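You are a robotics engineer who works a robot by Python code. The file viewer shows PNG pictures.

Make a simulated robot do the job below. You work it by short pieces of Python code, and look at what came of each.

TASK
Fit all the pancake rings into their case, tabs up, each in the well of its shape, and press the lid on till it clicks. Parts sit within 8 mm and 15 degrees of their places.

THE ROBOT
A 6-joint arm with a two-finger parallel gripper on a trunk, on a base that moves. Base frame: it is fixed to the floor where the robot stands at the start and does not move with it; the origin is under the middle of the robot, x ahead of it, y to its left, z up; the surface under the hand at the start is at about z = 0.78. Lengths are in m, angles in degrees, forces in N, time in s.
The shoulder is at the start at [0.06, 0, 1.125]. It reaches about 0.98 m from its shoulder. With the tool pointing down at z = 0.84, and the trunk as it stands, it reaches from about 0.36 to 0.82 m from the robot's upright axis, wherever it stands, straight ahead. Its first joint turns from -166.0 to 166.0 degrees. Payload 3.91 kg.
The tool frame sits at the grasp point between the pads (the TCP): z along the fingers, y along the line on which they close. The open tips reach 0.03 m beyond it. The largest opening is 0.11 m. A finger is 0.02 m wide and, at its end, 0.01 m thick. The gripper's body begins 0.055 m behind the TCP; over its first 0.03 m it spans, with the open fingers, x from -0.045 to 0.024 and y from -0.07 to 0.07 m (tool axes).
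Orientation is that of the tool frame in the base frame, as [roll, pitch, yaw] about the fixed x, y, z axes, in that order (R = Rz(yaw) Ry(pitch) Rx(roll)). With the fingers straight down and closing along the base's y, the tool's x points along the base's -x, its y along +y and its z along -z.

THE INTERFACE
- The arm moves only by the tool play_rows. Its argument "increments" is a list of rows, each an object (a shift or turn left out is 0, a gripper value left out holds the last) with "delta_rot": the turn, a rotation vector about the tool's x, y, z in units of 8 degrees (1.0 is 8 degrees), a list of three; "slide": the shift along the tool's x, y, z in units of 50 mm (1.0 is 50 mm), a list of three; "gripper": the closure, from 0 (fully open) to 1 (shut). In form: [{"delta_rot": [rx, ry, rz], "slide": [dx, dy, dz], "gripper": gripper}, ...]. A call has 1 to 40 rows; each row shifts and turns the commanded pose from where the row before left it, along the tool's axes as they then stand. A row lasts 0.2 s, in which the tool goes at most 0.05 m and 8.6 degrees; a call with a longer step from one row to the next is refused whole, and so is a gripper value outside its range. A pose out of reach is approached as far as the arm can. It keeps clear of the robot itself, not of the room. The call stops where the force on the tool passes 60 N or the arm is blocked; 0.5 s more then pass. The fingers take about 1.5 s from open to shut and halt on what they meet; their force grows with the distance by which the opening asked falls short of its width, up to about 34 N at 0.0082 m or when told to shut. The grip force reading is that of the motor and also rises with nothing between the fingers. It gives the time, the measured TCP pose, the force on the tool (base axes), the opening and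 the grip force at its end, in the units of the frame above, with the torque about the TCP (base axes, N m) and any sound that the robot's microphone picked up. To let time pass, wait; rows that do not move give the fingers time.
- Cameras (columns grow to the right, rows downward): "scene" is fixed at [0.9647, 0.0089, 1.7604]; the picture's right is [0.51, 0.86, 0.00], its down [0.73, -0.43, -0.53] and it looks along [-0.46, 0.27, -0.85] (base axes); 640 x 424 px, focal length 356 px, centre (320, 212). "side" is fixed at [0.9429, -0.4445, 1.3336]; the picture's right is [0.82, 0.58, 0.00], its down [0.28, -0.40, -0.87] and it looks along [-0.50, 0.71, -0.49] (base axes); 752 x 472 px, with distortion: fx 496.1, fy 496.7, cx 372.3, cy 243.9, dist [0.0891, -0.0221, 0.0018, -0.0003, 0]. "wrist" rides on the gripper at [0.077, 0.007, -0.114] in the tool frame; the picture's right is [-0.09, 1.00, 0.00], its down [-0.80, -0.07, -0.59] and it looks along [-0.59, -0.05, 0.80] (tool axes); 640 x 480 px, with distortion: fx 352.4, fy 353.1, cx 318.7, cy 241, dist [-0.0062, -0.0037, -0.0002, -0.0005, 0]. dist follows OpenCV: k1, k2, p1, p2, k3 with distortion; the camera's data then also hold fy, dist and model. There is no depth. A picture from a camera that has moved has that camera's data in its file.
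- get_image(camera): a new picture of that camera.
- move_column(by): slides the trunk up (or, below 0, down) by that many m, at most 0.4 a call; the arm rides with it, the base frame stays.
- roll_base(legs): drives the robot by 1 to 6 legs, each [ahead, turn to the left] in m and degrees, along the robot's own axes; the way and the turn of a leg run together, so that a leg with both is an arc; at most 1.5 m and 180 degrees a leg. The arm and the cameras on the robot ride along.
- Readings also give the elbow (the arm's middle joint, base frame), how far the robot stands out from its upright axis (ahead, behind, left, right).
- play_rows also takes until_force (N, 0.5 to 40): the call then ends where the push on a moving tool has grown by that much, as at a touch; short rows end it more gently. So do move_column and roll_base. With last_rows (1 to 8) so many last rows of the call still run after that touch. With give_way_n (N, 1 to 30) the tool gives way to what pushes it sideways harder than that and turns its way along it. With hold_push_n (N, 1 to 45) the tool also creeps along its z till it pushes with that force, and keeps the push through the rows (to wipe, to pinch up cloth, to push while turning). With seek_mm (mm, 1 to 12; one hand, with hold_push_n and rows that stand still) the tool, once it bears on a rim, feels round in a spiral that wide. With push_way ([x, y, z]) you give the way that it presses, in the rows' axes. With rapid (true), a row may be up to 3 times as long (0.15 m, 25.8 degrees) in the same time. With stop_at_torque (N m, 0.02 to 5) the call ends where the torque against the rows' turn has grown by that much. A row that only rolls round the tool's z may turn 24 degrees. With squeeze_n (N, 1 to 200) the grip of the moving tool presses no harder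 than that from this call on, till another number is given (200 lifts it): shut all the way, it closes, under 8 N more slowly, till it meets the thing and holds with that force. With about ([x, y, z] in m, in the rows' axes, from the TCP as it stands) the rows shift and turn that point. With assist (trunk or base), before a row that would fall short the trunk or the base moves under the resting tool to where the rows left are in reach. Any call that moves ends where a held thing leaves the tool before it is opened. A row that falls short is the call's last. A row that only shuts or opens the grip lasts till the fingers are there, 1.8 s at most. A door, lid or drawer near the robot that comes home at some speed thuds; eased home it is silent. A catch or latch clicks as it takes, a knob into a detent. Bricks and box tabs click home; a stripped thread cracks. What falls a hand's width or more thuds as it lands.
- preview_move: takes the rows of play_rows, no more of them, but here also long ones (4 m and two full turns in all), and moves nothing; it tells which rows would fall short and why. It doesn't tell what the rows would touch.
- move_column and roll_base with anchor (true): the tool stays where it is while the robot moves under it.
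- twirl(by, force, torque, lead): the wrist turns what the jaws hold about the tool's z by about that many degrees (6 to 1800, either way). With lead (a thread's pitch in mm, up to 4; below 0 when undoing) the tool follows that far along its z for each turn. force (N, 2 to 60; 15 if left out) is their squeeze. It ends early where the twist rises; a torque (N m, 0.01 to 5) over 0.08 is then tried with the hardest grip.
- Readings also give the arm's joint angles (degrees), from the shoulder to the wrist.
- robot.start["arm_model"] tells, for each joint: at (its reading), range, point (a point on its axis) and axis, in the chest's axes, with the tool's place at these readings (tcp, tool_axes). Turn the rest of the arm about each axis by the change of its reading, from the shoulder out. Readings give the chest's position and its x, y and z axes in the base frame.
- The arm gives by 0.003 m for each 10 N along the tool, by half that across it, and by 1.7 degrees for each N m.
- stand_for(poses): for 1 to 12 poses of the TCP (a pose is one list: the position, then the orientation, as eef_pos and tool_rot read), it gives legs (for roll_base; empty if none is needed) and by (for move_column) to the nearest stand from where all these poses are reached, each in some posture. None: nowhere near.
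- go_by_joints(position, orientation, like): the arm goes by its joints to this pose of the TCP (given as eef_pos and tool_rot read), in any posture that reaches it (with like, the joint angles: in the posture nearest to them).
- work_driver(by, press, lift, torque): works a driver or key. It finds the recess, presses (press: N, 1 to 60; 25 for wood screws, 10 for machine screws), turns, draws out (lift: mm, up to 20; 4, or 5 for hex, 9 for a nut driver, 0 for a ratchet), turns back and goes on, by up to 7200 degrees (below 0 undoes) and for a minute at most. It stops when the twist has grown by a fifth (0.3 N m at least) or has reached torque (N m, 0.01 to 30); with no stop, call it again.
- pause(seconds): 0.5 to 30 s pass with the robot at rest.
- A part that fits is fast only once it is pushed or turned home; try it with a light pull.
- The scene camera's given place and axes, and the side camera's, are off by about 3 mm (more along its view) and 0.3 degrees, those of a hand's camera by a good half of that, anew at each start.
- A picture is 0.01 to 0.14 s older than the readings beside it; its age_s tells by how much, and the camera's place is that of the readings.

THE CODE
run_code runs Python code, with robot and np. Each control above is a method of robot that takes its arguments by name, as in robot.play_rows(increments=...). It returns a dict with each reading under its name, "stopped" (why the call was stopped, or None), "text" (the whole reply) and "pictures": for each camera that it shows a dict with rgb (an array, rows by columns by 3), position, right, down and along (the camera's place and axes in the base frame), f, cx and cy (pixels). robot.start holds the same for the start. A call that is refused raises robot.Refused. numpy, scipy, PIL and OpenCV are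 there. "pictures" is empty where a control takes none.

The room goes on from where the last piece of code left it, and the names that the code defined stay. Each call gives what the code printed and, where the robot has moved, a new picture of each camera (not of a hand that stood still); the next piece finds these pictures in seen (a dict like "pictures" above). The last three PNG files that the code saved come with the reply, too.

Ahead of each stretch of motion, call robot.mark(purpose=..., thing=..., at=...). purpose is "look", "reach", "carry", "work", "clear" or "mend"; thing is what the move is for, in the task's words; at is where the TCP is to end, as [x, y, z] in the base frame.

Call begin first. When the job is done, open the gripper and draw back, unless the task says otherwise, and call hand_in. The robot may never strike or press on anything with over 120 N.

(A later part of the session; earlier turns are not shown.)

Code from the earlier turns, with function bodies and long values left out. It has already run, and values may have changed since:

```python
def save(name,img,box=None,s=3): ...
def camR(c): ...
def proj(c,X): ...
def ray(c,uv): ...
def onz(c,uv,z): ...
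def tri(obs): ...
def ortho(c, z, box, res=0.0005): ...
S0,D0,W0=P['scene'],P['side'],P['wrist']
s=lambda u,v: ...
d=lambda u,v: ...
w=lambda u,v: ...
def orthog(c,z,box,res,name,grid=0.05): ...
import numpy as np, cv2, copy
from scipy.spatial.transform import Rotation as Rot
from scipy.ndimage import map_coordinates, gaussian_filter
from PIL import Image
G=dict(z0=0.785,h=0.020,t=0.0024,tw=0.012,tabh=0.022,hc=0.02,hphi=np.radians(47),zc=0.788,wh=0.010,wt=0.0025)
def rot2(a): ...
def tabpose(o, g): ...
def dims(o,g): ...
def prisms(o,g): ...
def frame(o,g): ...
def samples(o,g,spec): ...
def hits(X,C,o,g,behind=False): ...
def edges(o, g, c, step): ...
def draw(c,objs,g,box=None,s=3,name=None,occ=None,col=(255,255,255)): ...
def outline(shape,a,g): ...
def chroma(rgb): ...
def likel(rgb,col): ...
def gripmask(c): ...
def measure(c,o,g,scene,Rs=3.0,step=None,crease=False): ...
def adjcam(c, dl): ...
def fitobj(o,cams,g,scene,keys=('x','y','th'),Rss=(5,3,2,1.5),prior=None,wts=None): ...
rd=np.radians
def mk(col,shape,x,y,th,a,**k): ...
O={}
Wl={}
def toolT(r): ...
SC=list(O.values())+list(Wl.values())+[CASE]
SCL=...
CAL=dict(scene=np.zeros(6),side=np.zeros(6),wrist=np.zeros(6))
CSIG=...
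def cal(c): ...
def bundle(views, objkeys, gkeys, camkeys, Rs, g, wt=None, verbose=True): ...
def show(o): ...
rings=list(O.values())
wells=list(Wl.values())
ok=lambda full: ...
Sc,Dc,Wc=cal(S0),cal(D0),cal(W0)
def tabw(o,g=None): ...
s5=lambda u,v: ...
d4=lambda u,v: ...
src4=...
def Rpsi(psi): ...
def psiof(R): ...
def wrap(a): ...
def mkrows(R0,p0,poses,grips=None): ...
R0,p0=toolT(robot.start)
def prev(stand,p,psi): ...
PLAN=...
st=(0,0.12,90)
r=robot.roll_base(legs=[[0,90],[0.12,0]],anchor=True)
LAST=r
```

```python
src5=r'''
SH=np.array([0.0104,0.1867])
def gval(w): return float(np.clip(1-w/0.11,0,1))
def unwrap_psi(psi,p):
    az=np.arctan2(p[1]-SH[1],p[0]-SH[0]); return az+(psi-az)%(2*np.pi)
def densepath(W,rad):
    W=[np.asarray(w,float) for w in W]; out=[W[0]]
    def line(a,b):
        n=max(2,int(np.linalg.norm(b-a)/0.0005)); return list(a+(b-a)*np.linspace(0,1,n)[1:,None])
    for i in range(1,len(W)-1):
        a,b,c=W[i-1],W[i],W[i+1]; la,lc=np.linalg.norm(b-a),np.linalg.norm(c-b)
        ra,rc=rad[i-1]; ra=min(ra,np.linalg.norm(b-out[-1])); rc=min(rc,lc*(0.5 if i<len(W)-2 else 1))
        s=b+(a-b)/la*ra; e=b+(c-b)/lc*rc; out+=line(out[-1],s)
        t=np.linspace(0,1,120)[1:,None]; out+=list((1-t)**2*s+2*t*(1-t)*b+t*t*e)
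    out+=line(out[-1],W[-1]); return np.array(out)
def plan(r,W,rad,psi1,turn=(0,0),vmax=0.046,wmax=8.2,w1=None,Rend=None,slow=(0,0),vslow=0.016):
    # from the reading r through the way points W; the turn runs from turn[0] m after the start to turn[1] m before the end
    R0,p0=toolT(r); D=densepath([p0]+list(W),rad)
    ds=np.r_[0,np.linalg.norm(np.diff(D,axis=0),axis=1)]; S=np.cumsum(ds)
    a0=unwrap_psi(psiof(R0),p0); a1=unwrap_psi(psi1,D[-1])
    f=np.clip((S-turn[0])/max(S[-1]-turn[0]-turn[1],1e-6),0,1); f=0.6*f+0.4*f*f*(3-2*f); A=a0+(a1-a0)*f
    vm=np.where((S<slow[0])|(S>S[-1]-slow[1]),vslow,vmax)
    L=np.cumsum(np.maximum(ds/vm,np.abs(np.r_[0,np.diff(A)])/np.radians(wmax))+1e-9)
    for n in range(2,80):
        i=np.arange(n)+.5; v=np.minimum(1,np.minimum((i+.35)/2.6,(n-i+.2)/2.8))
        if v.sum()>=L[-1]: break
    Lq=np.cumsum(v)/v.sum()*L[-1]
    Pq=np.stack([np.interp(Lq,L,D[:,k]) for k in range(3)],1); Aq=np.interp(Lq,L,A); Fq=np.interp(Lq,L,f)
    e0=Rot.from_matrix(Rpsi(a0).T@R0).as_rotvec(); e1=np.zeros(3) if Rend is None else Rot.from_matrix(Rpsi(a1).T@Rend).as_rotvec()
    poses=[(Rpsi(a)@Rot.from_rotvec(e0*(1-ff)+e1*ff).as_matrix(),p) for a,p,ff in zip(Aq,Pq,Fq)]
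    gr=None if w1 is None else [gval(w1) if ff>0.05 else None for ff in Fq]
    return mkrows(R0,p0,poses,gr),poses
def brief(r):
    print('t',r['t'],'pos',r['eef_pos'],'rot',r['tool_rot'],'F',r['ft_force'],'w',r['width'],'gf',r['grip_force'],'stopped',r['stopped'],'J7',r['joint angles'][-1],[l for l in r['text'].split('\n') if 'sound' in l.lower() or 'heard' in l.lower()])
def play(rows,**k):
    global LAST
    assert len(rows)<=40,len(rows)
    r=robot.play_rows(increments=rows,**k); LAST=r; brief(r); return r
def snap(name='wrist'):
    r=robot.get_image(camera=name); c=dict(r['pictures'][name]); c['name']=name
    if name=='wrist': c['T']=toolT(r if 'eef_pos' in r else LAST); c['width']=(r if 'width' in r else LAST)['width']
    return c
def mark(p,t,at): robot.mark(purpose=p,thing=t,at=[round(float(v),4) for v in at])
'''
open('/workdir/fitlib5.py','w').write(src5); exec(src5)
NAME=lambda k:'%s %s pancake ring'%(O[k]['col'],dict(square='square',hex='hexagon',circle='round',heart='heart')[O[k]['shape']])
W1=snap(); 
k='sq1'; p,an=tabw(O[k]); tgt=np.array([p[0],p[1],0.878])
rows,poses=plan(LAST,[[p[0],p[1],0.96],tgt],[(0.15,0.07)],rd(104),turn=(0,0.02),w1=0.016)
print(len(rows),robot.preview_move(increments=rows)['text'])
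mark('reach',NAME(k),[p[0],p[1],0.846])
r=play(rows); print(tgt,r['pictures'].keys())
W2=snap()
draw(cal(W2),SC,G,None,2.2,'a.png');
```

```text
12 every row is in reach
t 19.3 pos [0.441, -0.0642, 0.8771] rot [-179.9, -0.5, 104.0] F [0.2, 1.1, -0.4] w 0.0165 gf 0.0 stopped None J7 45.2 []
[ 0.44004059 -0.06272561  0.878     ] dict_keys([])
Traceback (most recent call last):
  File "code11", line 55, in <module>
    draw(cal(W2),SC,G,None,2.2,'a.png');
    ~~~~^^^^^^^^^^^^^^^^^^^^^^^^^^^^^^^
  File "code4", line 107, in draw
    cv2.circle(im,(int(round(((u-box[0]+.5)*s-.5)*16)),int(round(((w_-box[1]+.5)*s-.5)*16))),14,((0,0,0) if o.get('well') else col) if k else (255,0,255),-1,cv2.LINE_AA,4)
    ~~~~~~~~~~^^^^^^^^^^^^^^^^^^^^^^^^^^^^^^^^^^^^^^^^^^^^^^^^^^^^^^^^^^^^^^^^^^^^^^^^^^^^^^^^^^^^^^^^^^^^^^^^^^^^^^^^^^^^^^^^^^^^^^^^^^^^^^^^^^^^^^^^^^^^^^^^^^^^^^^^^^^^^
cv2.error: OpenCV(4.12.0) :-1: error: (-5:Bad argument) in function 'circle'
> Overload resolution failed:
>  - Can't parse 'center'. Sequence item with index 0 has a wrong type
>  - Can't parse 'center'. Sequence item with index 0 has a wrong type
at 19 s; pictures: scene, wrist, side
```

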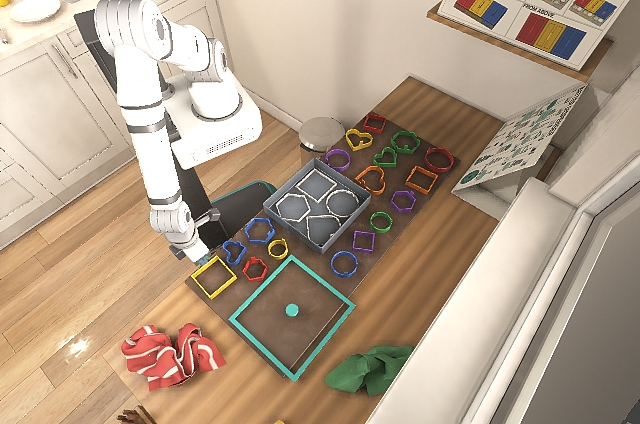

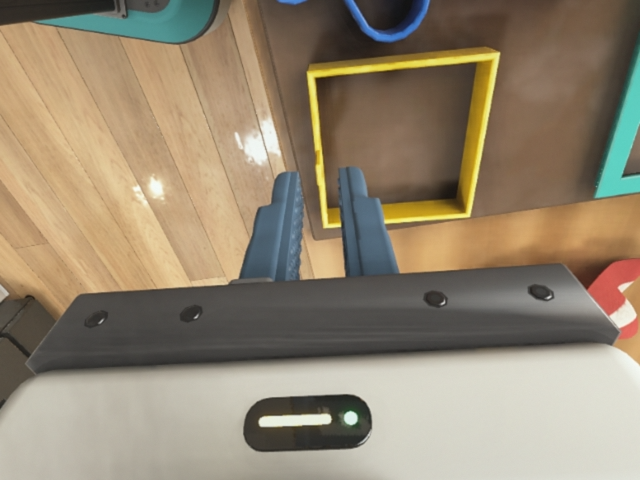

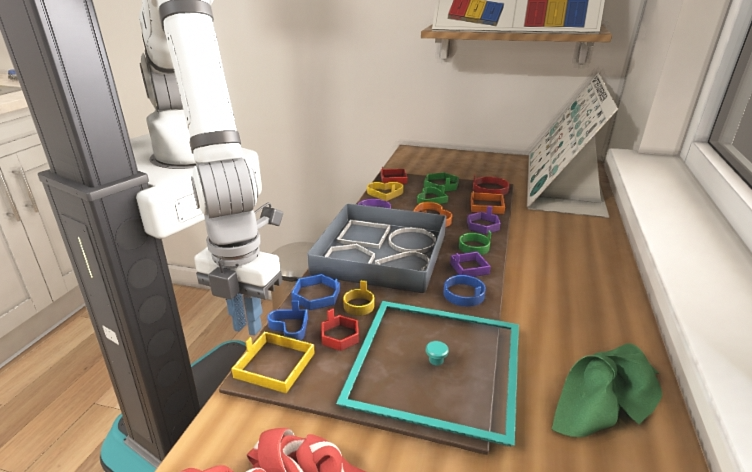

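```python
def draw(c,objs,g,box=None,s=3,name=None,occ=None,col=(255,255,255),rr=10):
    img=c['rgb']; box=box or (0,0,img.shape[1],img.shape[0])
    im=cv2.resize(img[box[1]:box[3],box[0]:box[2]],None,fx=s,fy=s,interpolation=cv2.INTER_CUBIC).copy()
    C=np.asarray(c['position'])
    for o in objs:
        spec,X,uv,nn,kind=edges(o,g,c,0.002); q_=(X-C)@camR(c).T
        v=(q_[:,2]>0.03)&(np.abs(q_[:,0])<1.1*q_[:,2])&(np.abs(q_[:,1])<0.9*q_[:,2])
        if not v.any(): continue
        X,uv,kind=X[v],uv[v],kind[v]; v=np.ones(len(X),bool)
        for q in (occ or objs): v&=~hits(X,C,q,g)
        for (u,w_),k in zip(uv[v],kind[v]):
            cv2.circle(im,(int(round(((u-box[0]+.5)*s-.5)*16)),int(round(((w_-box[1]+.5)*s-.5)*16))),rr,((255,0,0) if o.get('well') else col) if k else (255,0,255),-1,cv2.LINE_AA,4)
    if name: Image.fromarray(im).save(name)
    return im
r=robot.get_image(camera='wrist'); print(r['text']); print(r.keys())
print(W2['T'][1],W2['position'],r['pictures']['wrist']['position'],seen['wrist']['position'],W2['age_s'])
def camintool(c):
    R,p=c['T']; return (np.asarray(c['position'])-p)@R, camR(c)@R
for c in (W0,W1,W2): print(*[np.round(a,4) for a in camintool(c)])
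im=draw(cal(W2),SC,G,(220,0,540,290),4)
def fingerpts(c,im,box,s):
    R,p=c['T']; w=c['width']
    for sg in(1,-1):
        for x in(-0.01,0.01):
            for y in(0,0.01):
                for z in (0.03,0.01):
                    u,v=proj(c,R@np.array([x,sg*(w/2+y),z])+p); cv2.circle(im,(int((u-box[0]+.5)*s),int((v-box[1]+.5)*s)),3,(0,255,0) if z==0.03 else (255,128,0),-1)
fingerpts(cal(W2),im,(220,0),4); Image.fromarray(im).save('a.png')
im=draw(cal(W1),SC,G,(120,120,540,300),3.5); fingerpts(cal(W1),im,(120,120),3.5); Image.fromarray(im).save('b.png')
```

```text
taken
dict_keys(['stopped', 'text', 'taken', 'pictures'])
[ 0.441  -0.0642  0.8771] [0.4305 0.0119 0.9917] [0.4305 0.0119 0.9917] [0.4305 0.0119 0.9917] 0.033
[ 0.0766  0.0073 -0.1153] [[-0.0877  0.9961 -0.0029]
 [-0.8014 -0.0723 -0.5938]
 [-0.5917 -0.0498  0.8046]]
[ 0.0768  0.0094 -0.1142] [[-0.088   0.9961 -0.0023]
 [-0.802  -0.0722 -0.5929]
 [-0.5908 -0.0503  0.8053]]
[ 0.0774  0.008  -0.1139] [[-8.700e-02  9.962e-01 -7.000e-04]
 [-8.009e-01 -7.040e-02 -5.947e-01]
 [-5.925e-01 -5.120e-02  8.039e-01]]
at 19 s; pictures: a.png, b.png
```

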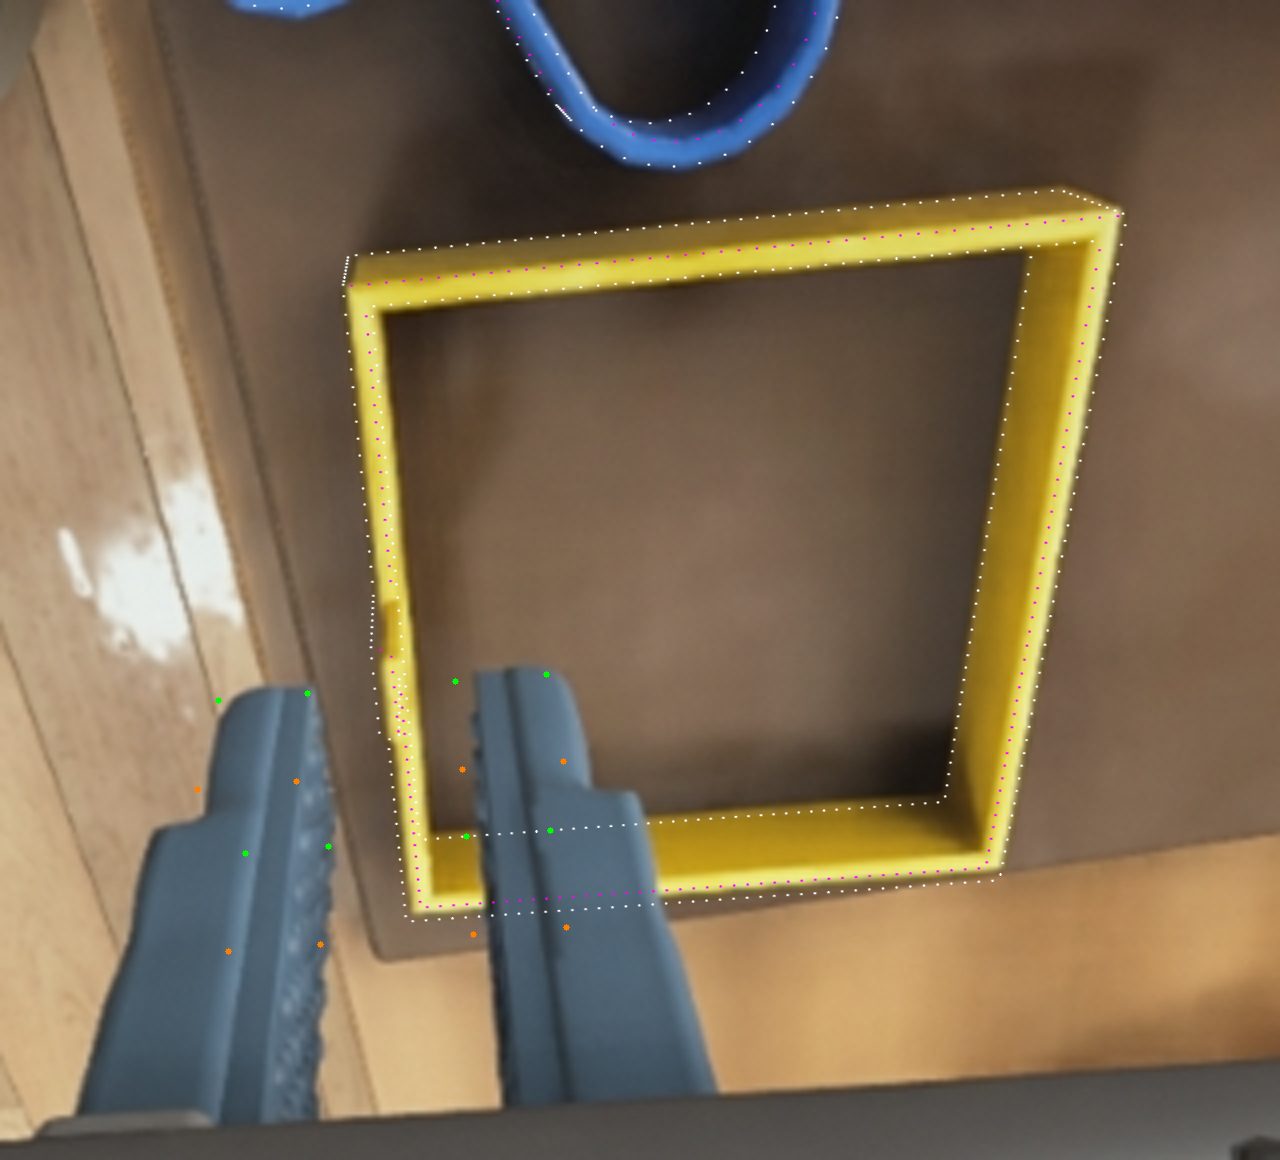

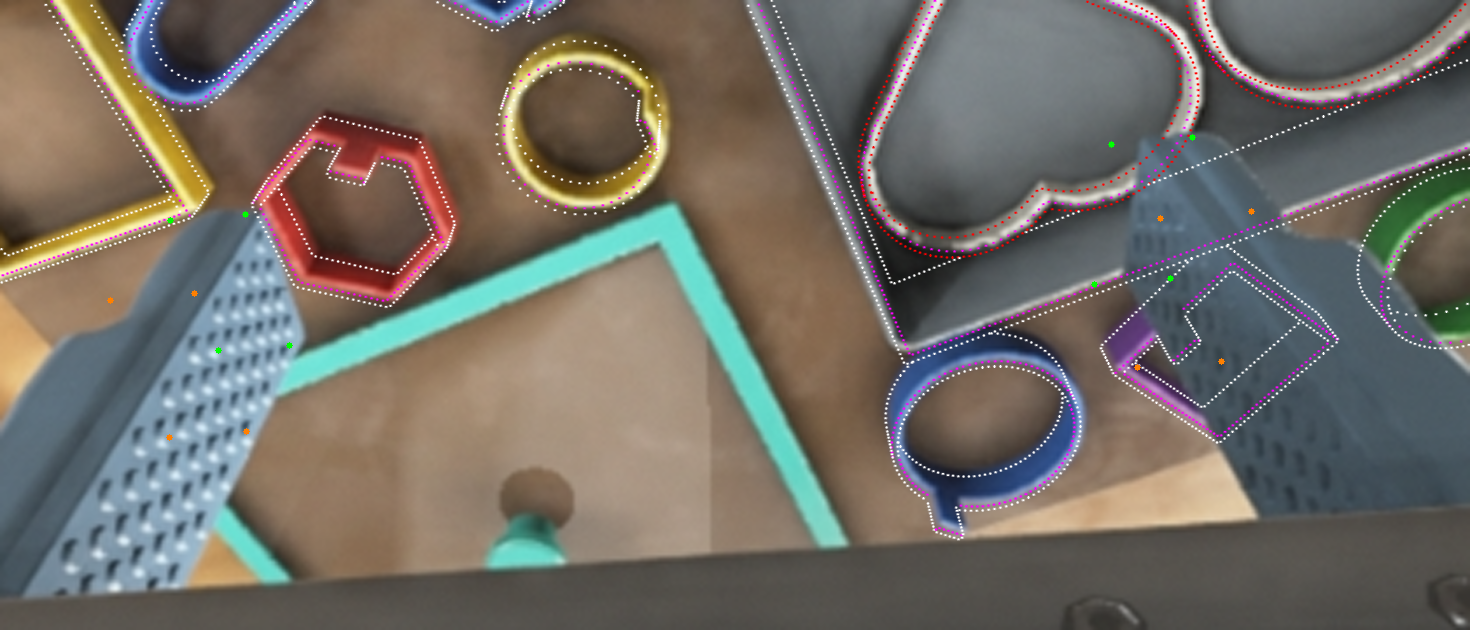

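```python
def zoom(img,box,s):
    im=cv2.resize(img[box[1]:box[3],box[0]:box[2]],None,fx=s,fy=s,interpolation=cv2.INTER_CUBIC).copy()
    for u in range((box[0]+9)//10*10,box[2],10):
        cv2.putText(im,str(u),(int((u-box[0]+.5)*s)-12,12),0,0.4,(255,255,0),1)
        for v in range((box[1]+9)//10*10,box[3],10): cv2.drawMarker(im,(int((u-box[0]+.5)*s),int((v-box[1]+.5)*s)),(255,255,0),cv2.MARKER_CROSS,5,1)
    for v in range((box[1]+9)//10*10,box[3],10): cv2.putText(im,str(v),(0,int((v-box[1]+.5)*s)+4),0,0.4,(255,255,0),1)
    return im
av=((W0['rgb'].astype(float)+W1['rgb'])/2).astype(np.uint8)
Image.fromarray(np.hstack([zoom(W1['rgb'],(155,150,220,245),10),zoom(W1['rgb'],(430,150,495,245),10)])).save('a.png')
Image.fromarray(zoom(W2['rgb'],(250,140,390,240),10)).save('b.png')
```

```text
at 19 s; pictures: a.png, b.png
```

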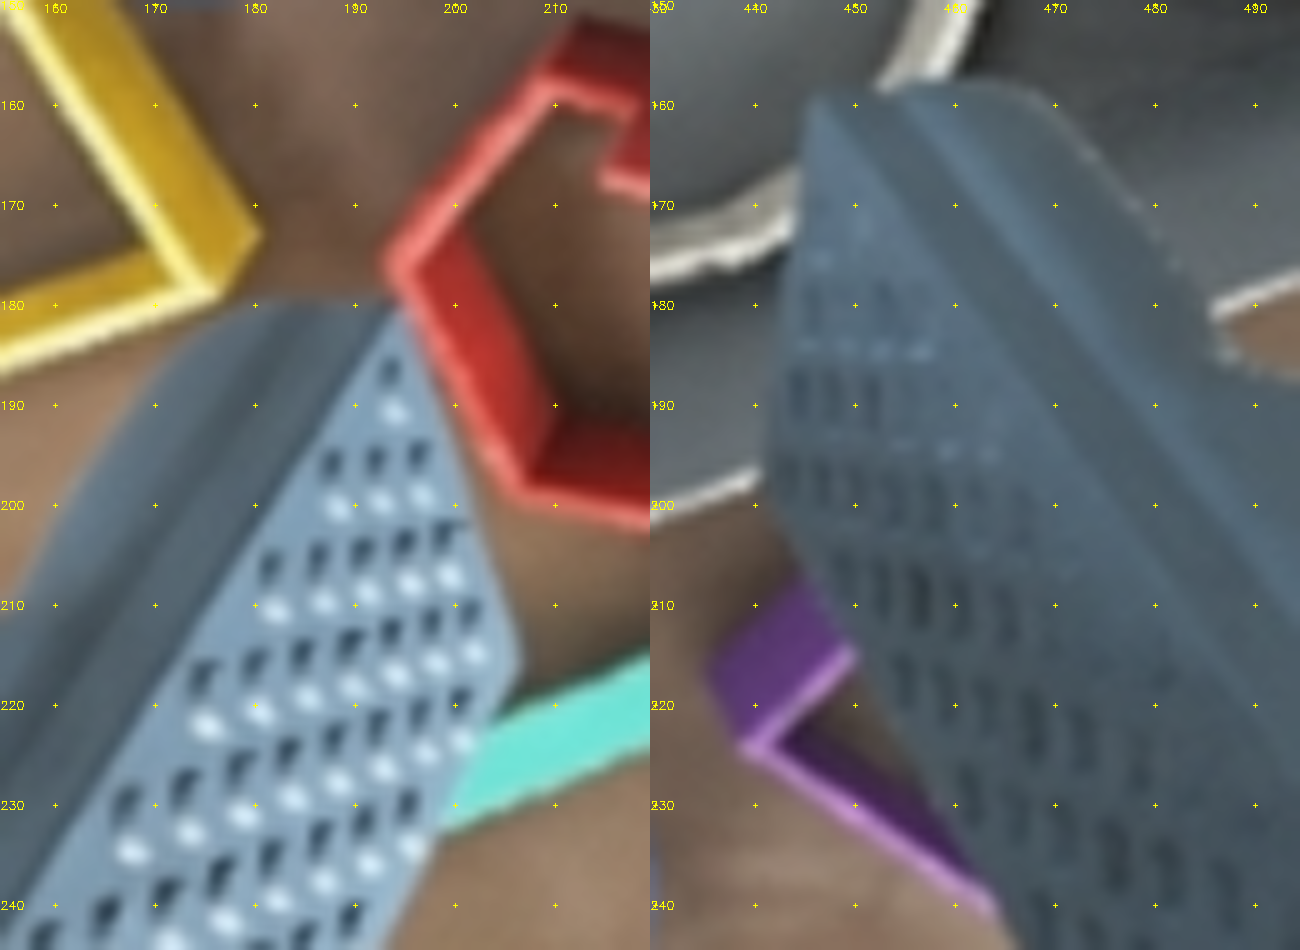

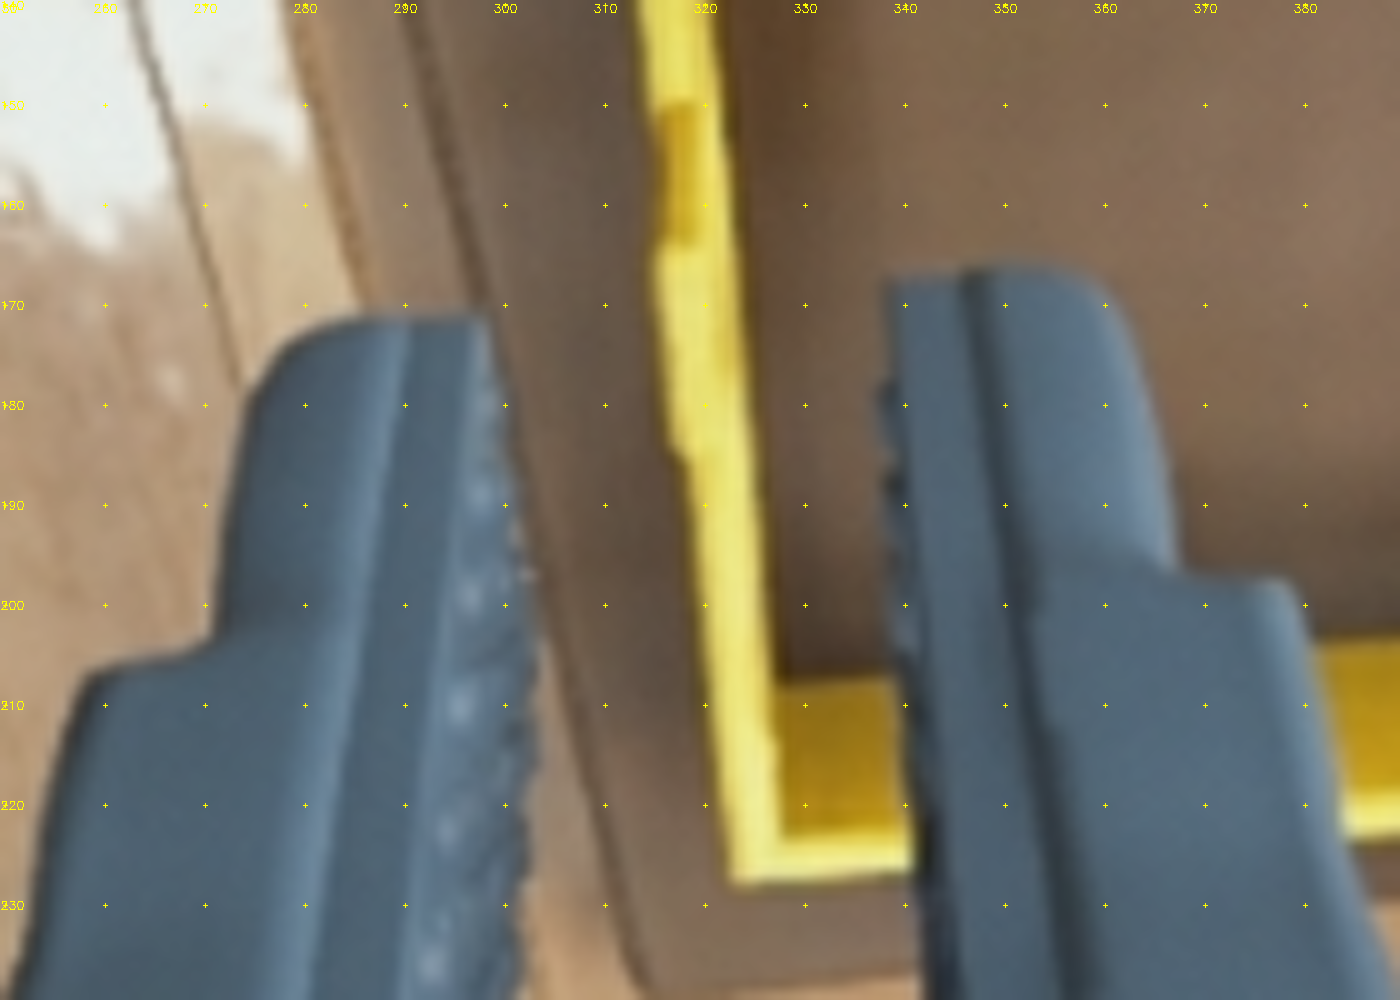

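```python
src6=r'''
E0p=np.array([0.077,0.0075,-0.1143])
def fuse(c):
    R,p=c['T']; Rc=E0R.T@camR(c); Rc=Rc.T
    Rm=R@Rot.from_rotvec(0.5*Rot.from_matrix(R.T@Rc).as_rotvec()).as_matrix()
    c['T0']=(Rm,0.5*(p+np.asarray(c['position'])-Rm@E0p)); c['dT']=np.zeros(6)
def toolof(c):
    R,p=c['T0']; return Rot.from_rotvec(c['dT'][3:]).as_matrix()@R,p+c['dT'][:3]
def camof(c):
    if c['name']!='wrist': return adjcam(c,CAL[c['name']])
    R,p=toolof(c); c2=dict(c); c2['position']=p+R@E0p; c2['right'],c2['down'],c2['along']=E0R@R.T; c2['T']=(R,p)
    return adjcam(c2,CAL['wrist'])
def cal(c):
    if c['name']=='wrist' and 'T0' not in c: fuse(c)
    if 'sm' not in c: c['sm']=gaussian_filter(c['rgb'].astype(float),(0.5,0.5,0))
    if 'mask' not in c: c['mask']=gripmask(camof(c))
    return camof(c)
def gripmask(c):
    m=np.zeros(c['rgb'].shape[:2],np.uint8)
    if 'T' not in c: return m>0
    R,p=c['T']; w=max(c.get('width',0.11),0.0)
    for sg in(1,-1):
        for bx in (((-0.0105,0.0105),(0,0.0115),(0.0,0.031)),((-0.011,0.011),(0,0.018),(-0.06,0.007))):
            Pp=np.array([[x,sg*(w/2+y),z] for x in bx[0] for y in bx[1] for z in bx[2]])@R.T+p
            cv2.fillConvexPoly(m,cv2.convexHull(np.round(proj(c,Pp)).astype(np.int32)),1)
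    cv2.fillConvexPoly(m,np.array([[0,345],[60,286],[585,256],[640,310],[640,480],[0,480]]),1)
    return cv2.dilate(m,np.ones((9,9),np.uint8))>0
TSIG=np.array([.0004,.0004,.0004,.001,.001,.001])
FPTS=[]
def fingres():
    c=dict(W1); c['T0']=(np.eye(3),np.zeros(3)); c['dT']=np.zeros(6); c=camof(c)
    return np.concatenate([proj(c,[x,sg*(w/2+G['pad']),0.03])-np.array(uv) for w,sg,x,uv in FPTS])
def bundle(views,objkeys,gkeys,camkeys,Rs,g,verbose=True,its=3,extra=None,freeT=True):
    ms=[]
    for c,objs,scene in views:
        cc=cal(c)
        for o in objs:
            m=measure(cc,o,g,scene,Rs)
            if m is not None and len(m['w'])>8: ms.append((c,o,m))
    par=[(g,k,SCL[k],0) for k in gkeys]+[(CAL[k],i,CSIG[k][i],1) for k in camkeys for i in range(6)]+[(o,k,SCL[k],0) for o,ks in objkeys for k in ks]
    if freeT: par+=[(c['dT'],i,TSIG[i],1) for c,_,_ in views if c['name']=='wrist' for i in range(6)]
    def res(e):
        c,o,m=e; return ((proj(camof(c),samples(o,g,m['spec']))-m['uv'])*m['n']).sum(1)*m['w']
    def add(A,b,fn,idx,wf):
        r=fn(); J=np.zeros((len(r),len(idx)))
        for j,i in enumerate(idx):
            d,k,s,_=par[i]; v=d[k]; d[k]=v+s*1e-2; J[:,j]=(fn()-r)/1e-2; d[k]=v
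        w=wf(r); A[np.ix_(idx,idx)]+=J.T@(J*w[:,None]); b[idx]+=J.T@(r*w); return r
    for it in range(its):
        A=np.zeros((len(par),)*2); b=np.zeros(len(par)); allr={}
        for e in ms:
            idx=[i for i,p in enumerate(par) if p[0] is g or p[0] is CAL[e[0]['name']] or p[0] is e[1] or p[0] is e[0].get('dT')]
            r=add(A,b,lambda:res(e),idx,lambda r:1/(1+(r/(0.3*Rs))**2)*min(1,60/len(r))**.5*(1.0 if e[0]['name']=='wrist' else 0.5))
            allr.setdefault(e[0]['name'],[]).append(r)
        if 'wrist' in camkeys: add(A,b,fingres,[i for i,p in enumerate(par) if p[0] is CAL['wrist'] or (p[0] is g and p[1]=='pad')],lambda r:np.full(len(r),2.))
        if extra: add(A,b,extra,list(range(len(par))),lambda r:np.ones(len(r)))
        for i,(d,k,s,pr) in enumerate(par):
            if pr: A[i,i]+=1; b[i]+=d[k]/s
            else: A[i,i]+=0.05
        dx=-np.linalg.solve(A,b)
        for i,(d,k,s,_) in enumerate(par): d[k]=float(d[k]+dx[i]*s)
    if verbose: print(Rs,{k:(len(np.concatenate(v)),round(float(np.median(np.abs(np.concatenate(v)))),2)) for k,v in allr.items()})
    return par,np.sqrt(np.diag(np.linalg.inv(A)))*[p[2] for p in par]
'''
open('/workdir/fitlib6.py','w').write(src6); exec(src6)
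E0R=Rot.from_matrix([camintool(c)[1] for c in (W0,W1,W2)]).mean().as_matrix()
for c in (W0,W1,W2): c.pop('mask',None); fuse(c)
G['pad']=0.0006; SCL['pad']=1e-3
FPTS[:]=[(0.1101,-1,0.01,(194.7,179.3)),(0.1101,-1,-0.01,(206.8,216.3)),(0.1101,1,0.01,(445.5,159.2)),(0.1101,1,-0.01,(440.6,197.5)),(0.0165,-1,0.01,(298.3,171.0)),(0.0165,1,0.01,(338.2,167.3))]
print(np.round(fingres(),1))
views=[(c,rings+wells,SC) for c in (S0,D0,W0,W1,W2)]
for Rs in(3,2,1.5,1.5): bundle(views,ok(1),['z0','zc','h','wh','tabh','hc','t','wt','tw','pad'],['scene','side','wrist'],Rs,G)
print(np.round(fingres(),1))
print(show(G)); print({k:np.round(v,4) for k,v in CAL.items()})
for c in (W0,W1,W2): print(np.round(c['dT'],4))
for k,o in {**O,**Wl}.items(): print(k,show(o))
im=draw(cal(W2),SC,G,(220,0,540,290),4); fingerpts(cal(W2),im,(220,0),4); Image.fromarray(im).save('a.png')
R,p=toolof(W2); print('tab in tool',(tabw(O['sq1'])[0]-p)@R, p, np.degrees(Rot.from_matrix(R).as_euler('xyz')))
```

```text
[-1.9  1.2 -1.7  1.5 -2.6  1.2 -2.9  2.9 -2.5  1.1 -2.6  1.6]
3 {'scene': (1772, 0.19), 'side': (1661, 0.17), 'wrist': (4197, 0.26)}
2 {'scene': (1768, 0.18), 'side': (1674, 0.15), 'wrist': (4110, 0.2)}
1.5 {'scene': (1753, 0.17), 'side': (1661, 0.14), 'wrist': (4015, 0.18)}
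1.5 {'scene': (1753, 0.17), 'side': (1651, 0.14), 'wrist': (3984, 0.16)}
[ 0.1 -0.3  0.2  0.2  0.2 -0.6 -0.2  1.3 -0.4 -0.4  0.  -0. ]
z0=0.7911 h=0.0188 t=0.0033 tw=0.0118 tabh=0.0185 hc=0.0223 hphi=45.0 zc=0.7963 wh=0.0103 wt=0.0026 he=214.0 pad=0.0007
{'scene': array([ 0.0013, -0.0001,  0.0007,  0.0004,  0.0033,  0.0018]), 'side': array([-0.    , -0.0001, -0.0021, -0.0018,  0.0009,  0.0011]), 'wrist': array([-0.0014,  0.0005,  0.0002,  0.0009, -0.0009, -0.0008])}
[-0.0003  0.0003 -0.0006 -0.0003  0.0008  0.0003]
[ 0.0004 -0.0003  0.0006  0.0002 -0.0007  0.0003]
[-0.     -0.0001  0.0001  0.      0.0001 -0.0004]
sq1 col=yellow x=0.4827 y=-0.0550 th=194.2 a=0.0436 s=-0.0012
sq2 col=orange x=0.5118 y=0.6762 th=206.3 a=0.0388 s=0.0038
sq3 col=red x=0.2142 y=0.6937 th=218.6 a=0.0335 s=-0.0011
sq4 col=purple x=0.6071 y=0.3756 th=230.5 a=0.0284 s=0.0005
hx1 col=green x=0.3477 y=0.7347 th=-40.3 a=0.0431 s=0.0004
hx2 col=blue x=0.4132 y=0.1218 th=26.3 a=0.0384 s=-0.0004
hx3 col=purple x=0.5503 y=0.5677 th=93.1 a=0.0335 s=-0.0000
hx4 col=red x=0.5238 y=0.0546 th=160.2 a=0.0285 s=-0.0000
ci1 col=red x=0.4737 y=0.7846 th=201.0 a=0.0462
ci2 col=purple x=0.2955 y=0.4785 th=-111.1 a=0.0412
ci3 col=blue x=0.6387 y=0.2857 th=-26.7 a=0.0364
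ci4 col=green x=0.5774 y=0.4604 th=40.7 a=0.0314
ci5 col=yellow x=0.4985 y=0.1405 th=106.3 a=0.0263
he1 col=orange x=0.4311 y=0.5384 th=-116.5 a=0.0311 side=1 s=0.0324
he2 col=yellow x=0.2462 y=0.6016 th=-53.1 a=0.0252 side=1 s=0.0330
he3 col=green x=0.3665 y=0.6268 th=12.8 a=0.0205 side=1 s=0.0289
he4 col=blue x=0.4378 y=0.0159 th=80.2 a=0.0153 side=1 s=0.0291
square col=white x=0.3528 y=0.3588 th=19.4 a=0.0470
hex col=white x=0.3905 y=0.2506 th=19.7 a=0.0476
circle col=white x=0.4580 y=0.3950 th=0.0 a=0.0506
heart col=white x=0.5135 y=0.2938 th=199.8 a=0.0344
tab in tool [-0.00087475 -0.00086052  0.06711454] [ 0.44114095 -0.06404276  0.87700306] [-179.85450055   -0.47369146  103.9929337 ]
at 19 s; pictures: a.png
```

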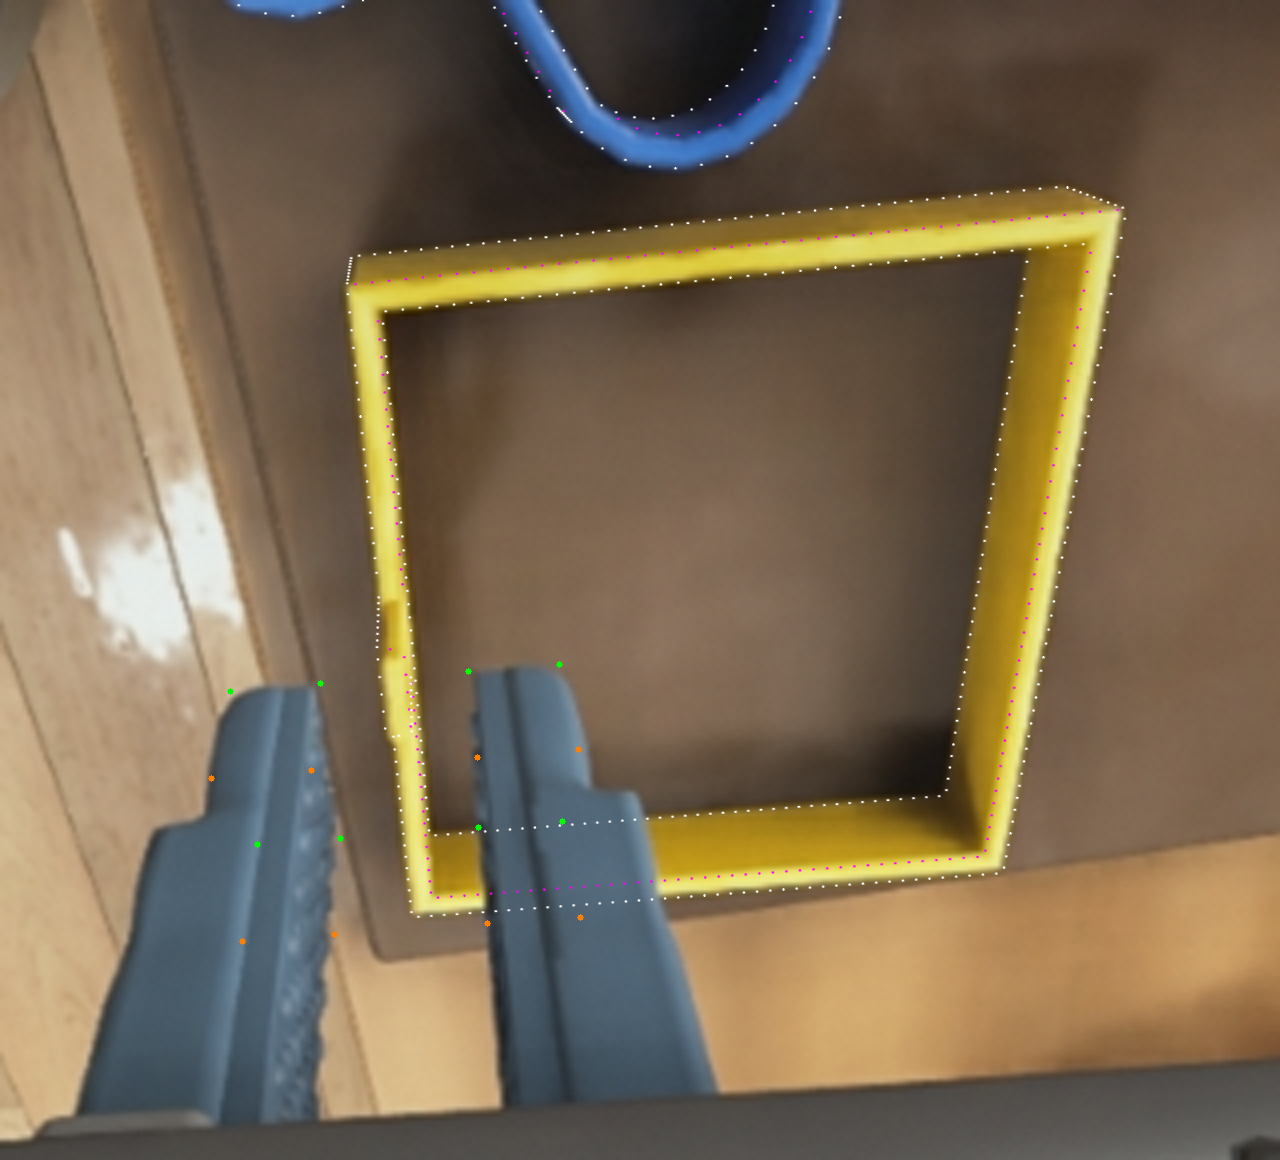

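```python
src7=r'''
def straight(R0,p0,R1,p1,fr):
    rv=Rot.from_matrix(R0.T@R1).as_rotvec(); p0=np.asarray(p0); p1=np.asarray(p1)
    return [(R0@Rot.from_rotvec(rv*a).as_matrix(),p0+(p1-p0)*[a,a,b]) for a,b in fr]
def still(g=None):
    r=dict(delta_rot=[0,0,0],slide=[0,0,0])
    if g is not None: r['gripper']=float(g)
    return r
def eul(R): return np.round(np.degrees(Rot.from_matrix(R).as_euler('xyz')),2)
'''
open('/workdir/fitlib7.py','w').write(src7); exec(src7)
k='sq1'; pt,an=tabw(O[k]); R,p=toolof(W2)
tgt=pt+[0,0,0.033]; Rt=Rpsi(an-np.pi/2)
rows=mkrows(R,p,straight(R,p,Rt,tgt,[(.6,.25),(1,.62),(1,.9),(1,1)]))+[still(),still(1)]
mark('reach',NAME(k),tgt); r=play(rows); print(tgt,eul(Rt)); print(r['text'])
W3=snap(); cal(W3); print(toolof(W3)[1],eul(toolof(W3)[0]))
q=dict(O[k]); print(fitobj(q,[cal(W3)],G,[q],keys=('x','y','z','th','rx','ry'),Rss=(5,3,2,1.5))); print(show(q)); print(show(O[k]))
im=draw(cal(W3),[q],G,(220,0,580,290),4); fingerpts(cal(W3),im,(220,0),4); Image.fromarray(im).save('a.png')
R,p=toolof(W3); print('tab in tool',(tabw(q)[0]-p)@R)
```

```text
t 20.9 pos [0.4392, -0.0621, 0.8432] rot [179.8, 0.6, 104.1] F [-0.2, -0.3, -0.1] w 0.0016 gf 33.7 stopped None J7 46.5 []
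[ 0.44021794 -0.06460244  0.84288599] [180.     0.   104.22]
t: 20.9
eef_pos: [0.4392, -0.0621, 0.8432]
tool_rot: [179.8, 0.6, 104.1]
ft_force: [-0.2, -0.3, -0.1]
mean force: [0.03, 0.3, -0.04]
ft_torque: [-0.01, 0.0, -0.01]
width: 0.0016
grip_force: 33.7
joint angles: [120.8, 46.3, 0.0, 110.8, -0.7, 22.4, 46.5]
elbow: [0.2829, 0.0273, 1.3747]
joints allow a turn about the tool's z of: [120.0, -220.0]
trunk travel left (down, up): [-0.55, 0.06]
robot x, y, heading: [0.0151, 0.1288, 90.6]
stands out: [0.26, 0.26, 0.264, 0.485]
chest position: [0.0112, 0.1263, 1.1238]
chest axes: [[-0.0136, 0.9999, 0.0002], [-0.9999, -0.0136, 0.0], [0.0001, -0.0002, 1.0]]
[ 0.43891769 -0.06226157  0.84281653] [179.85   0.56 104.03]
{'n': 307, 'nall': 446, 'rms': 0.34}
col=yellow x=0.4824 y=-0.0555 th=194.1 a=0.0436 s=-0.0012 z=0.7906 rx=0.2 ry=-0.3
col=yellow x=0.4827 y=-0.0550 th=194.2 a=0.0436 s=-0.0012
tab in tool [-0.00249888  0.0003172   0.03317292]
at 21 s; pictures: scene, wrist, side, a.png
```

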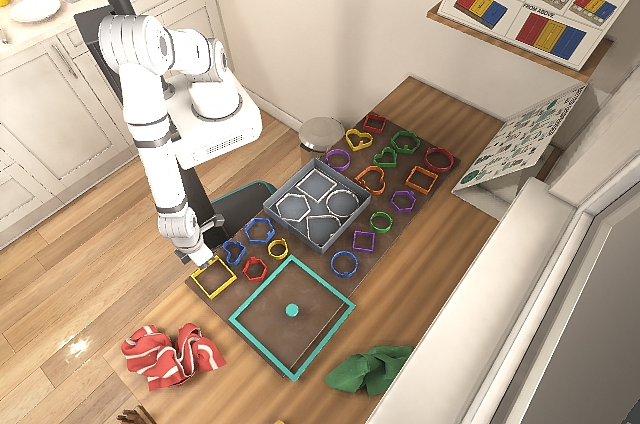

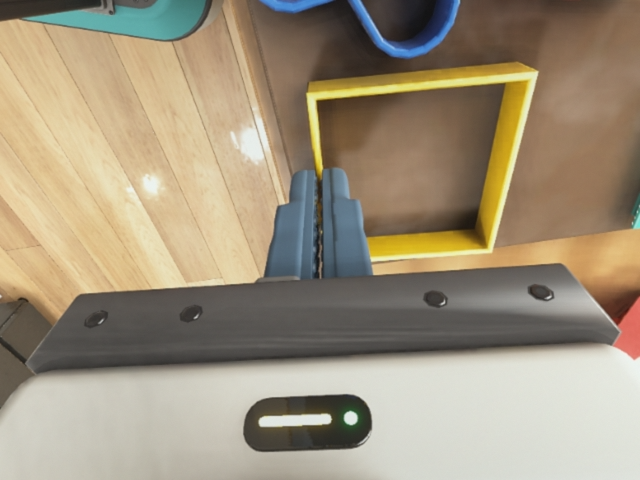

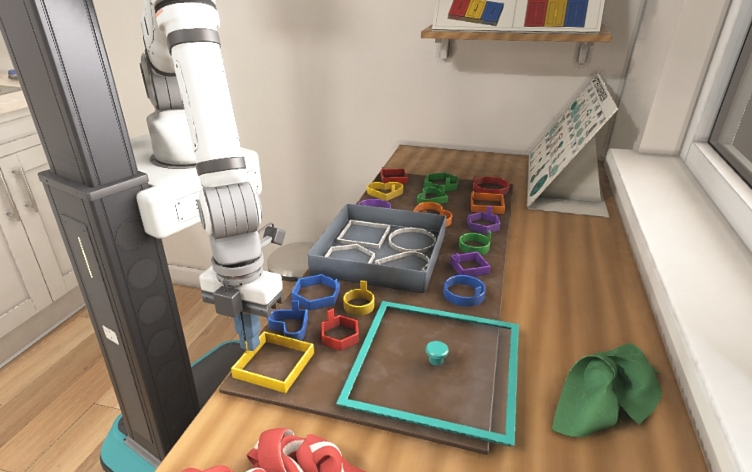

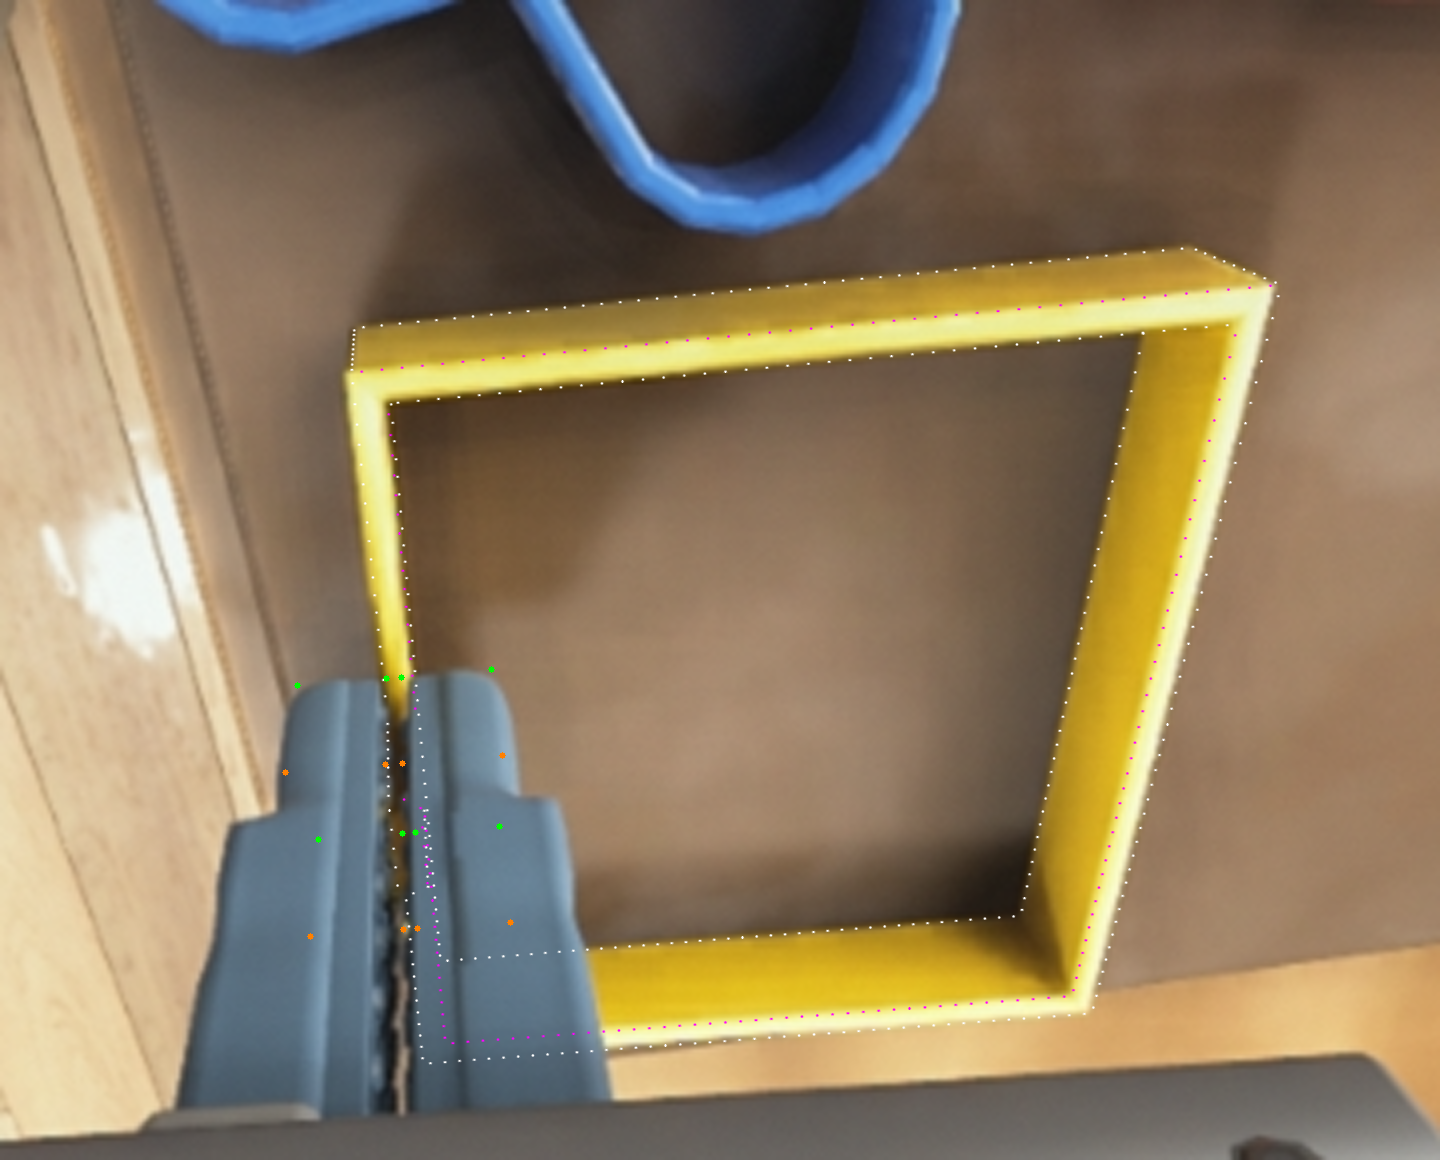

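```python
np.set_printoptions(linewidth=200,suppress=True)
img=W3['rgb'].astype(float)
def ycc(a): return cv2.cvtColor(a.astype(np.uint8),cv2.COLOR_RGB2YCrCb).astype(int)
Y=ycc(W3['rgb'])
for row,(a,b) in ((130,(304,326)),(150,(494,528))):
    print(np.arange(a,b)); print(Y[row,a:b].T)
print(np.arange(72,100)); print(Y[72:100,420].T)
print(np.arange(226,262)); print(Y[226:262,430].T)
m=measure(cal(W3),q,G,[q],2.0)
for nm,sel in (('right',m['n'][:,0]>.7),('left',m['n'][:,0]<-.7),('down',m['n'][:,1]>.7),('up',m['n'][:,1]<-.7)):
    for pr in(0,1):
        s_=sel&(m['spec'][:,0]==pr)
        if s_.any(): print(nm,pr,s_.sum(),np.round(np.median(m['off'][s_]),2),np.round(m['uv'][s_].mean(0)))
```

```text
[304 305 306 307 308 309 310 311 312 313 314 315 316 317 318 319 320 321 322 323 324 325]
[[ 97  95  95  97  93  98 146 197 213 224 229 233 234 231 207 134  86  84  81  80  79  81]
 [139 140 140 141 142 143 145 146 143 139 137 134 134 135 139 143 144 145 144 143 143 143]
 [116 116 115 115 112 101  84  70  67  73  82  89  92  89  88  92 101 107 109 110 111 111]]
[494 495 496 497 498 499 500 501 502 503 504 505 506 507 508 509 510 511 512 513 514 515 516 517 518 519 520 521 522 523 524 525 526 527]
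[[138 142 143 146 148 149 152 154 157 163 165 166 167 167 168 169 175 196 218 233 235 239 242 234 187 136 126 126 127 128 127 128 127 128]
 [156 157 157 158 159 159 159 159 160 161 161 161 161 161 161 159 157 151 144 138 134 132 132 134 139 143 146 147 146 146 145 145 146 146]
 [ 67  64  63  61  60  59  57  56  55  52  51  50  50  50  48  48  50  57  70  83  92  99 103 102 101 103 107 109 109 109 109 109 109 109]]
[72 73 74 75 76 77 78 79 80 81 82 83 84 85 86 87 88 89 90 91 92 93 94 95 96 97 98 99]
[[136 132 131 132 134 136 140 146 147 158 189 213 220 221 222 220 209 178 119  90  91  93  93  94  94  97  98  99]
 [151 152 152 152 152 152 153 154 154 153 149 144 141 139 139 142 145 148 147 144 142 141 140 141 141 140 140 140]
 [ 84  81  80  80  79  78  77  74  70  65  64  66  71  74  73  69  67  73  90 105 113 115 115 115 115 115 116 115]]
[226 227 228 229 230 231 232 233 234 235 236 237 238 239 240 241 242 243 244 245 246 247 248 249 250 251 252 253 254 255 256 257 258 259 260 261]
[[ 78  77  75  73  68  69  99 134 141 143 149 155 158 162 165 170 172 173 177 180 181 182 185 187 185 190 206 228 239 243 239 215 185 184 184 186]
 [138 137 137 137 138 142 147 152 155 157 157 159 159 159 159 160 160 160 160 160 159 159 159 158 157 154 147 140 134 132 135 142 149 152 153 154]
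 [118 118 118 118 116 108  93  77  68  63  60  58  56  54  52  50  48  47  46  44  43  43  43  43  46  51  63  78  93 101 101  96  93  91  91  91]]
right 1 25 0.53 [321. 132.]
left 0 32 0.31 [310. 116.]
left 1 65 0.06 [489. 162.]
down 1 61 0.25 [410.  92.]
up 0 88 0.06 [429.  70.]
up 1 44 -0.08 [428. 232.]
at 21 s; pictures: none, as the robot has not moved
```

```python
m_src=open('/workdir/fitlib2.py').read()
m_src=m_src[m_src.index('def measure'):m_src.index('def adjcam')]
m_src=m_src.replace("    if not ok.any(): return None\n","""    if o['col']!='white':
        gy=np.abs(gr@np.array([.299,.587,.114])); pk=(gy>=np.roll(gy,1,1))&(gy>np.roll(gy,-1,1))&(np.abs(us[None]-off[:,None])<1.1)
        sy=np.where(pk,gy,0); j2=np.clip(sy.argmax(1),1,len(us)-2); a2,b2,c2=gy[i,j2-1],gy[i,j2],gy[i,j2+1]
        o2=us[j2]+0.25*np.clip(0.5*(a2-c2)/np.minimum(a2-2*b2+c2,-1e-9),-1,1)
        al=np.clip((sy.max(1)-6)/10,0,1); off=off*(1-al)+o2*al; b=b*(0.6+0.4*al)
    if not ok.any(): return None
""")
exec(m_src); open('/workdir/fitlib8.py','w').write(m_src)
src9=r'''
def setpose(o,R,p):
    e=Rot.from_matrix(R).as_euler('xyz'); o.update(rx=float(e[0]),ry=float(e[1]),th=float(e[2]),x=float(p[0]),y=float(p[1]),z=float(p[2]))
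def Rz(a): return Rot.from_euler('z',a).as_matrix()
def inhand(q,T):
    R,p=frame(q,G); return T[0].T@R,T[0].T@(p-T[1])
def toolfor(H,th,pos):
    R=Rz(th)@H[0].T; return R,np.asarray(pos)-R@H[1]
def advance(T,rows):
    R,p=T
    for r in rows:
        p=p+R@np.array(r.get('slide',[0,0,0]))*0.05; R=R@Rot.from_rotvec(np.radians(np.array(r.get('delta_rot',[0,0,0]))*8)).as_matrix()
    return R,p
def asread(T): return dict(tool_rot=Rot.from_matrix(T[0]).as_euler('xyz',degrees=True),eef_pos=T[1])
def play(rows,**k):
    global LAST,CMD
    assert len(rows)<=40,len(rows)
    r=robot.play_rows(increments=rows,**k); LAST=r; CMD=advance(CMD,rows); brief(r); return r
def err(T):
    return 'err mm %s deg %s'%(np.round((T[1]-CMD[1])*1e3,1),np.round(np.degrees(Rot.from_matrix(T[0]@CMD[0].T).as_rotvec()),2))
'''
open('/workdir/fitlib9.py','w').write(src9); exec(src9)
q=dict(O[k]); print(fitobj(q,[cal(W3)],G,[q],keys=('x','y','z','th','rx','ry'),Rss=(3,2,1.5,1.5),prior=dict(rx=0.002,ry=0.002,z=0.0005))); print(show(q))
CMD=toolof(W3); H=inhand(q,CMD); print(eul(H[0]),H[1])
w_=Wl['square']; Rt,pt=toolfor(H,w_['th']+rd(270),[w_['x'],w_['y'],0.848])
p0=CMD[1]
rows,poses=plan(asread(CMD),[[p0[0],p0[1],0.935],[pt[0],pt[1],0.935],pt],[(0.05,0.08),(0.08,0.03)],psiof(Rt),turn=(0.045,0.02),Rend=Rt)
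print(len(rows),robot.preview_move(increments=rows)['text'])
mark('carry',NAME(k),pt-[0,0,0.052]); r=play(rows); print(r['joint angles'])
W4=snap(); cal(W4); print(err(toolof(W4)))
```

```text
{'n': 304, 'nall': 446, 'rms': 0.37}
col=yellow x=0.4826 y=-0.0555 th=194.1 a=0.0436 s=-0.0012 z=0.7902 rx=0.6 ry=-0.2
[180.     0.39 -90.09] [-0.00354303  0.04384678  0.05273981]
16 every row is in reach
t 24.6 pos [0.3649, 0.314, 0.9021] rot [179.4, -0.1, -160.6] F [-0.9, -0.2, 0.3] w 0.0016 gf 34.3 stopped None J7 -2.0 []
[71.3, 30.4, 0.0, 133.2, 2.2, 16.6, -2.0]
err mm [ 0.9 -2.2  2.2] deg [0.12 0.15 0.1 ]
at 25 s; pictures: scene, wrist, side
```

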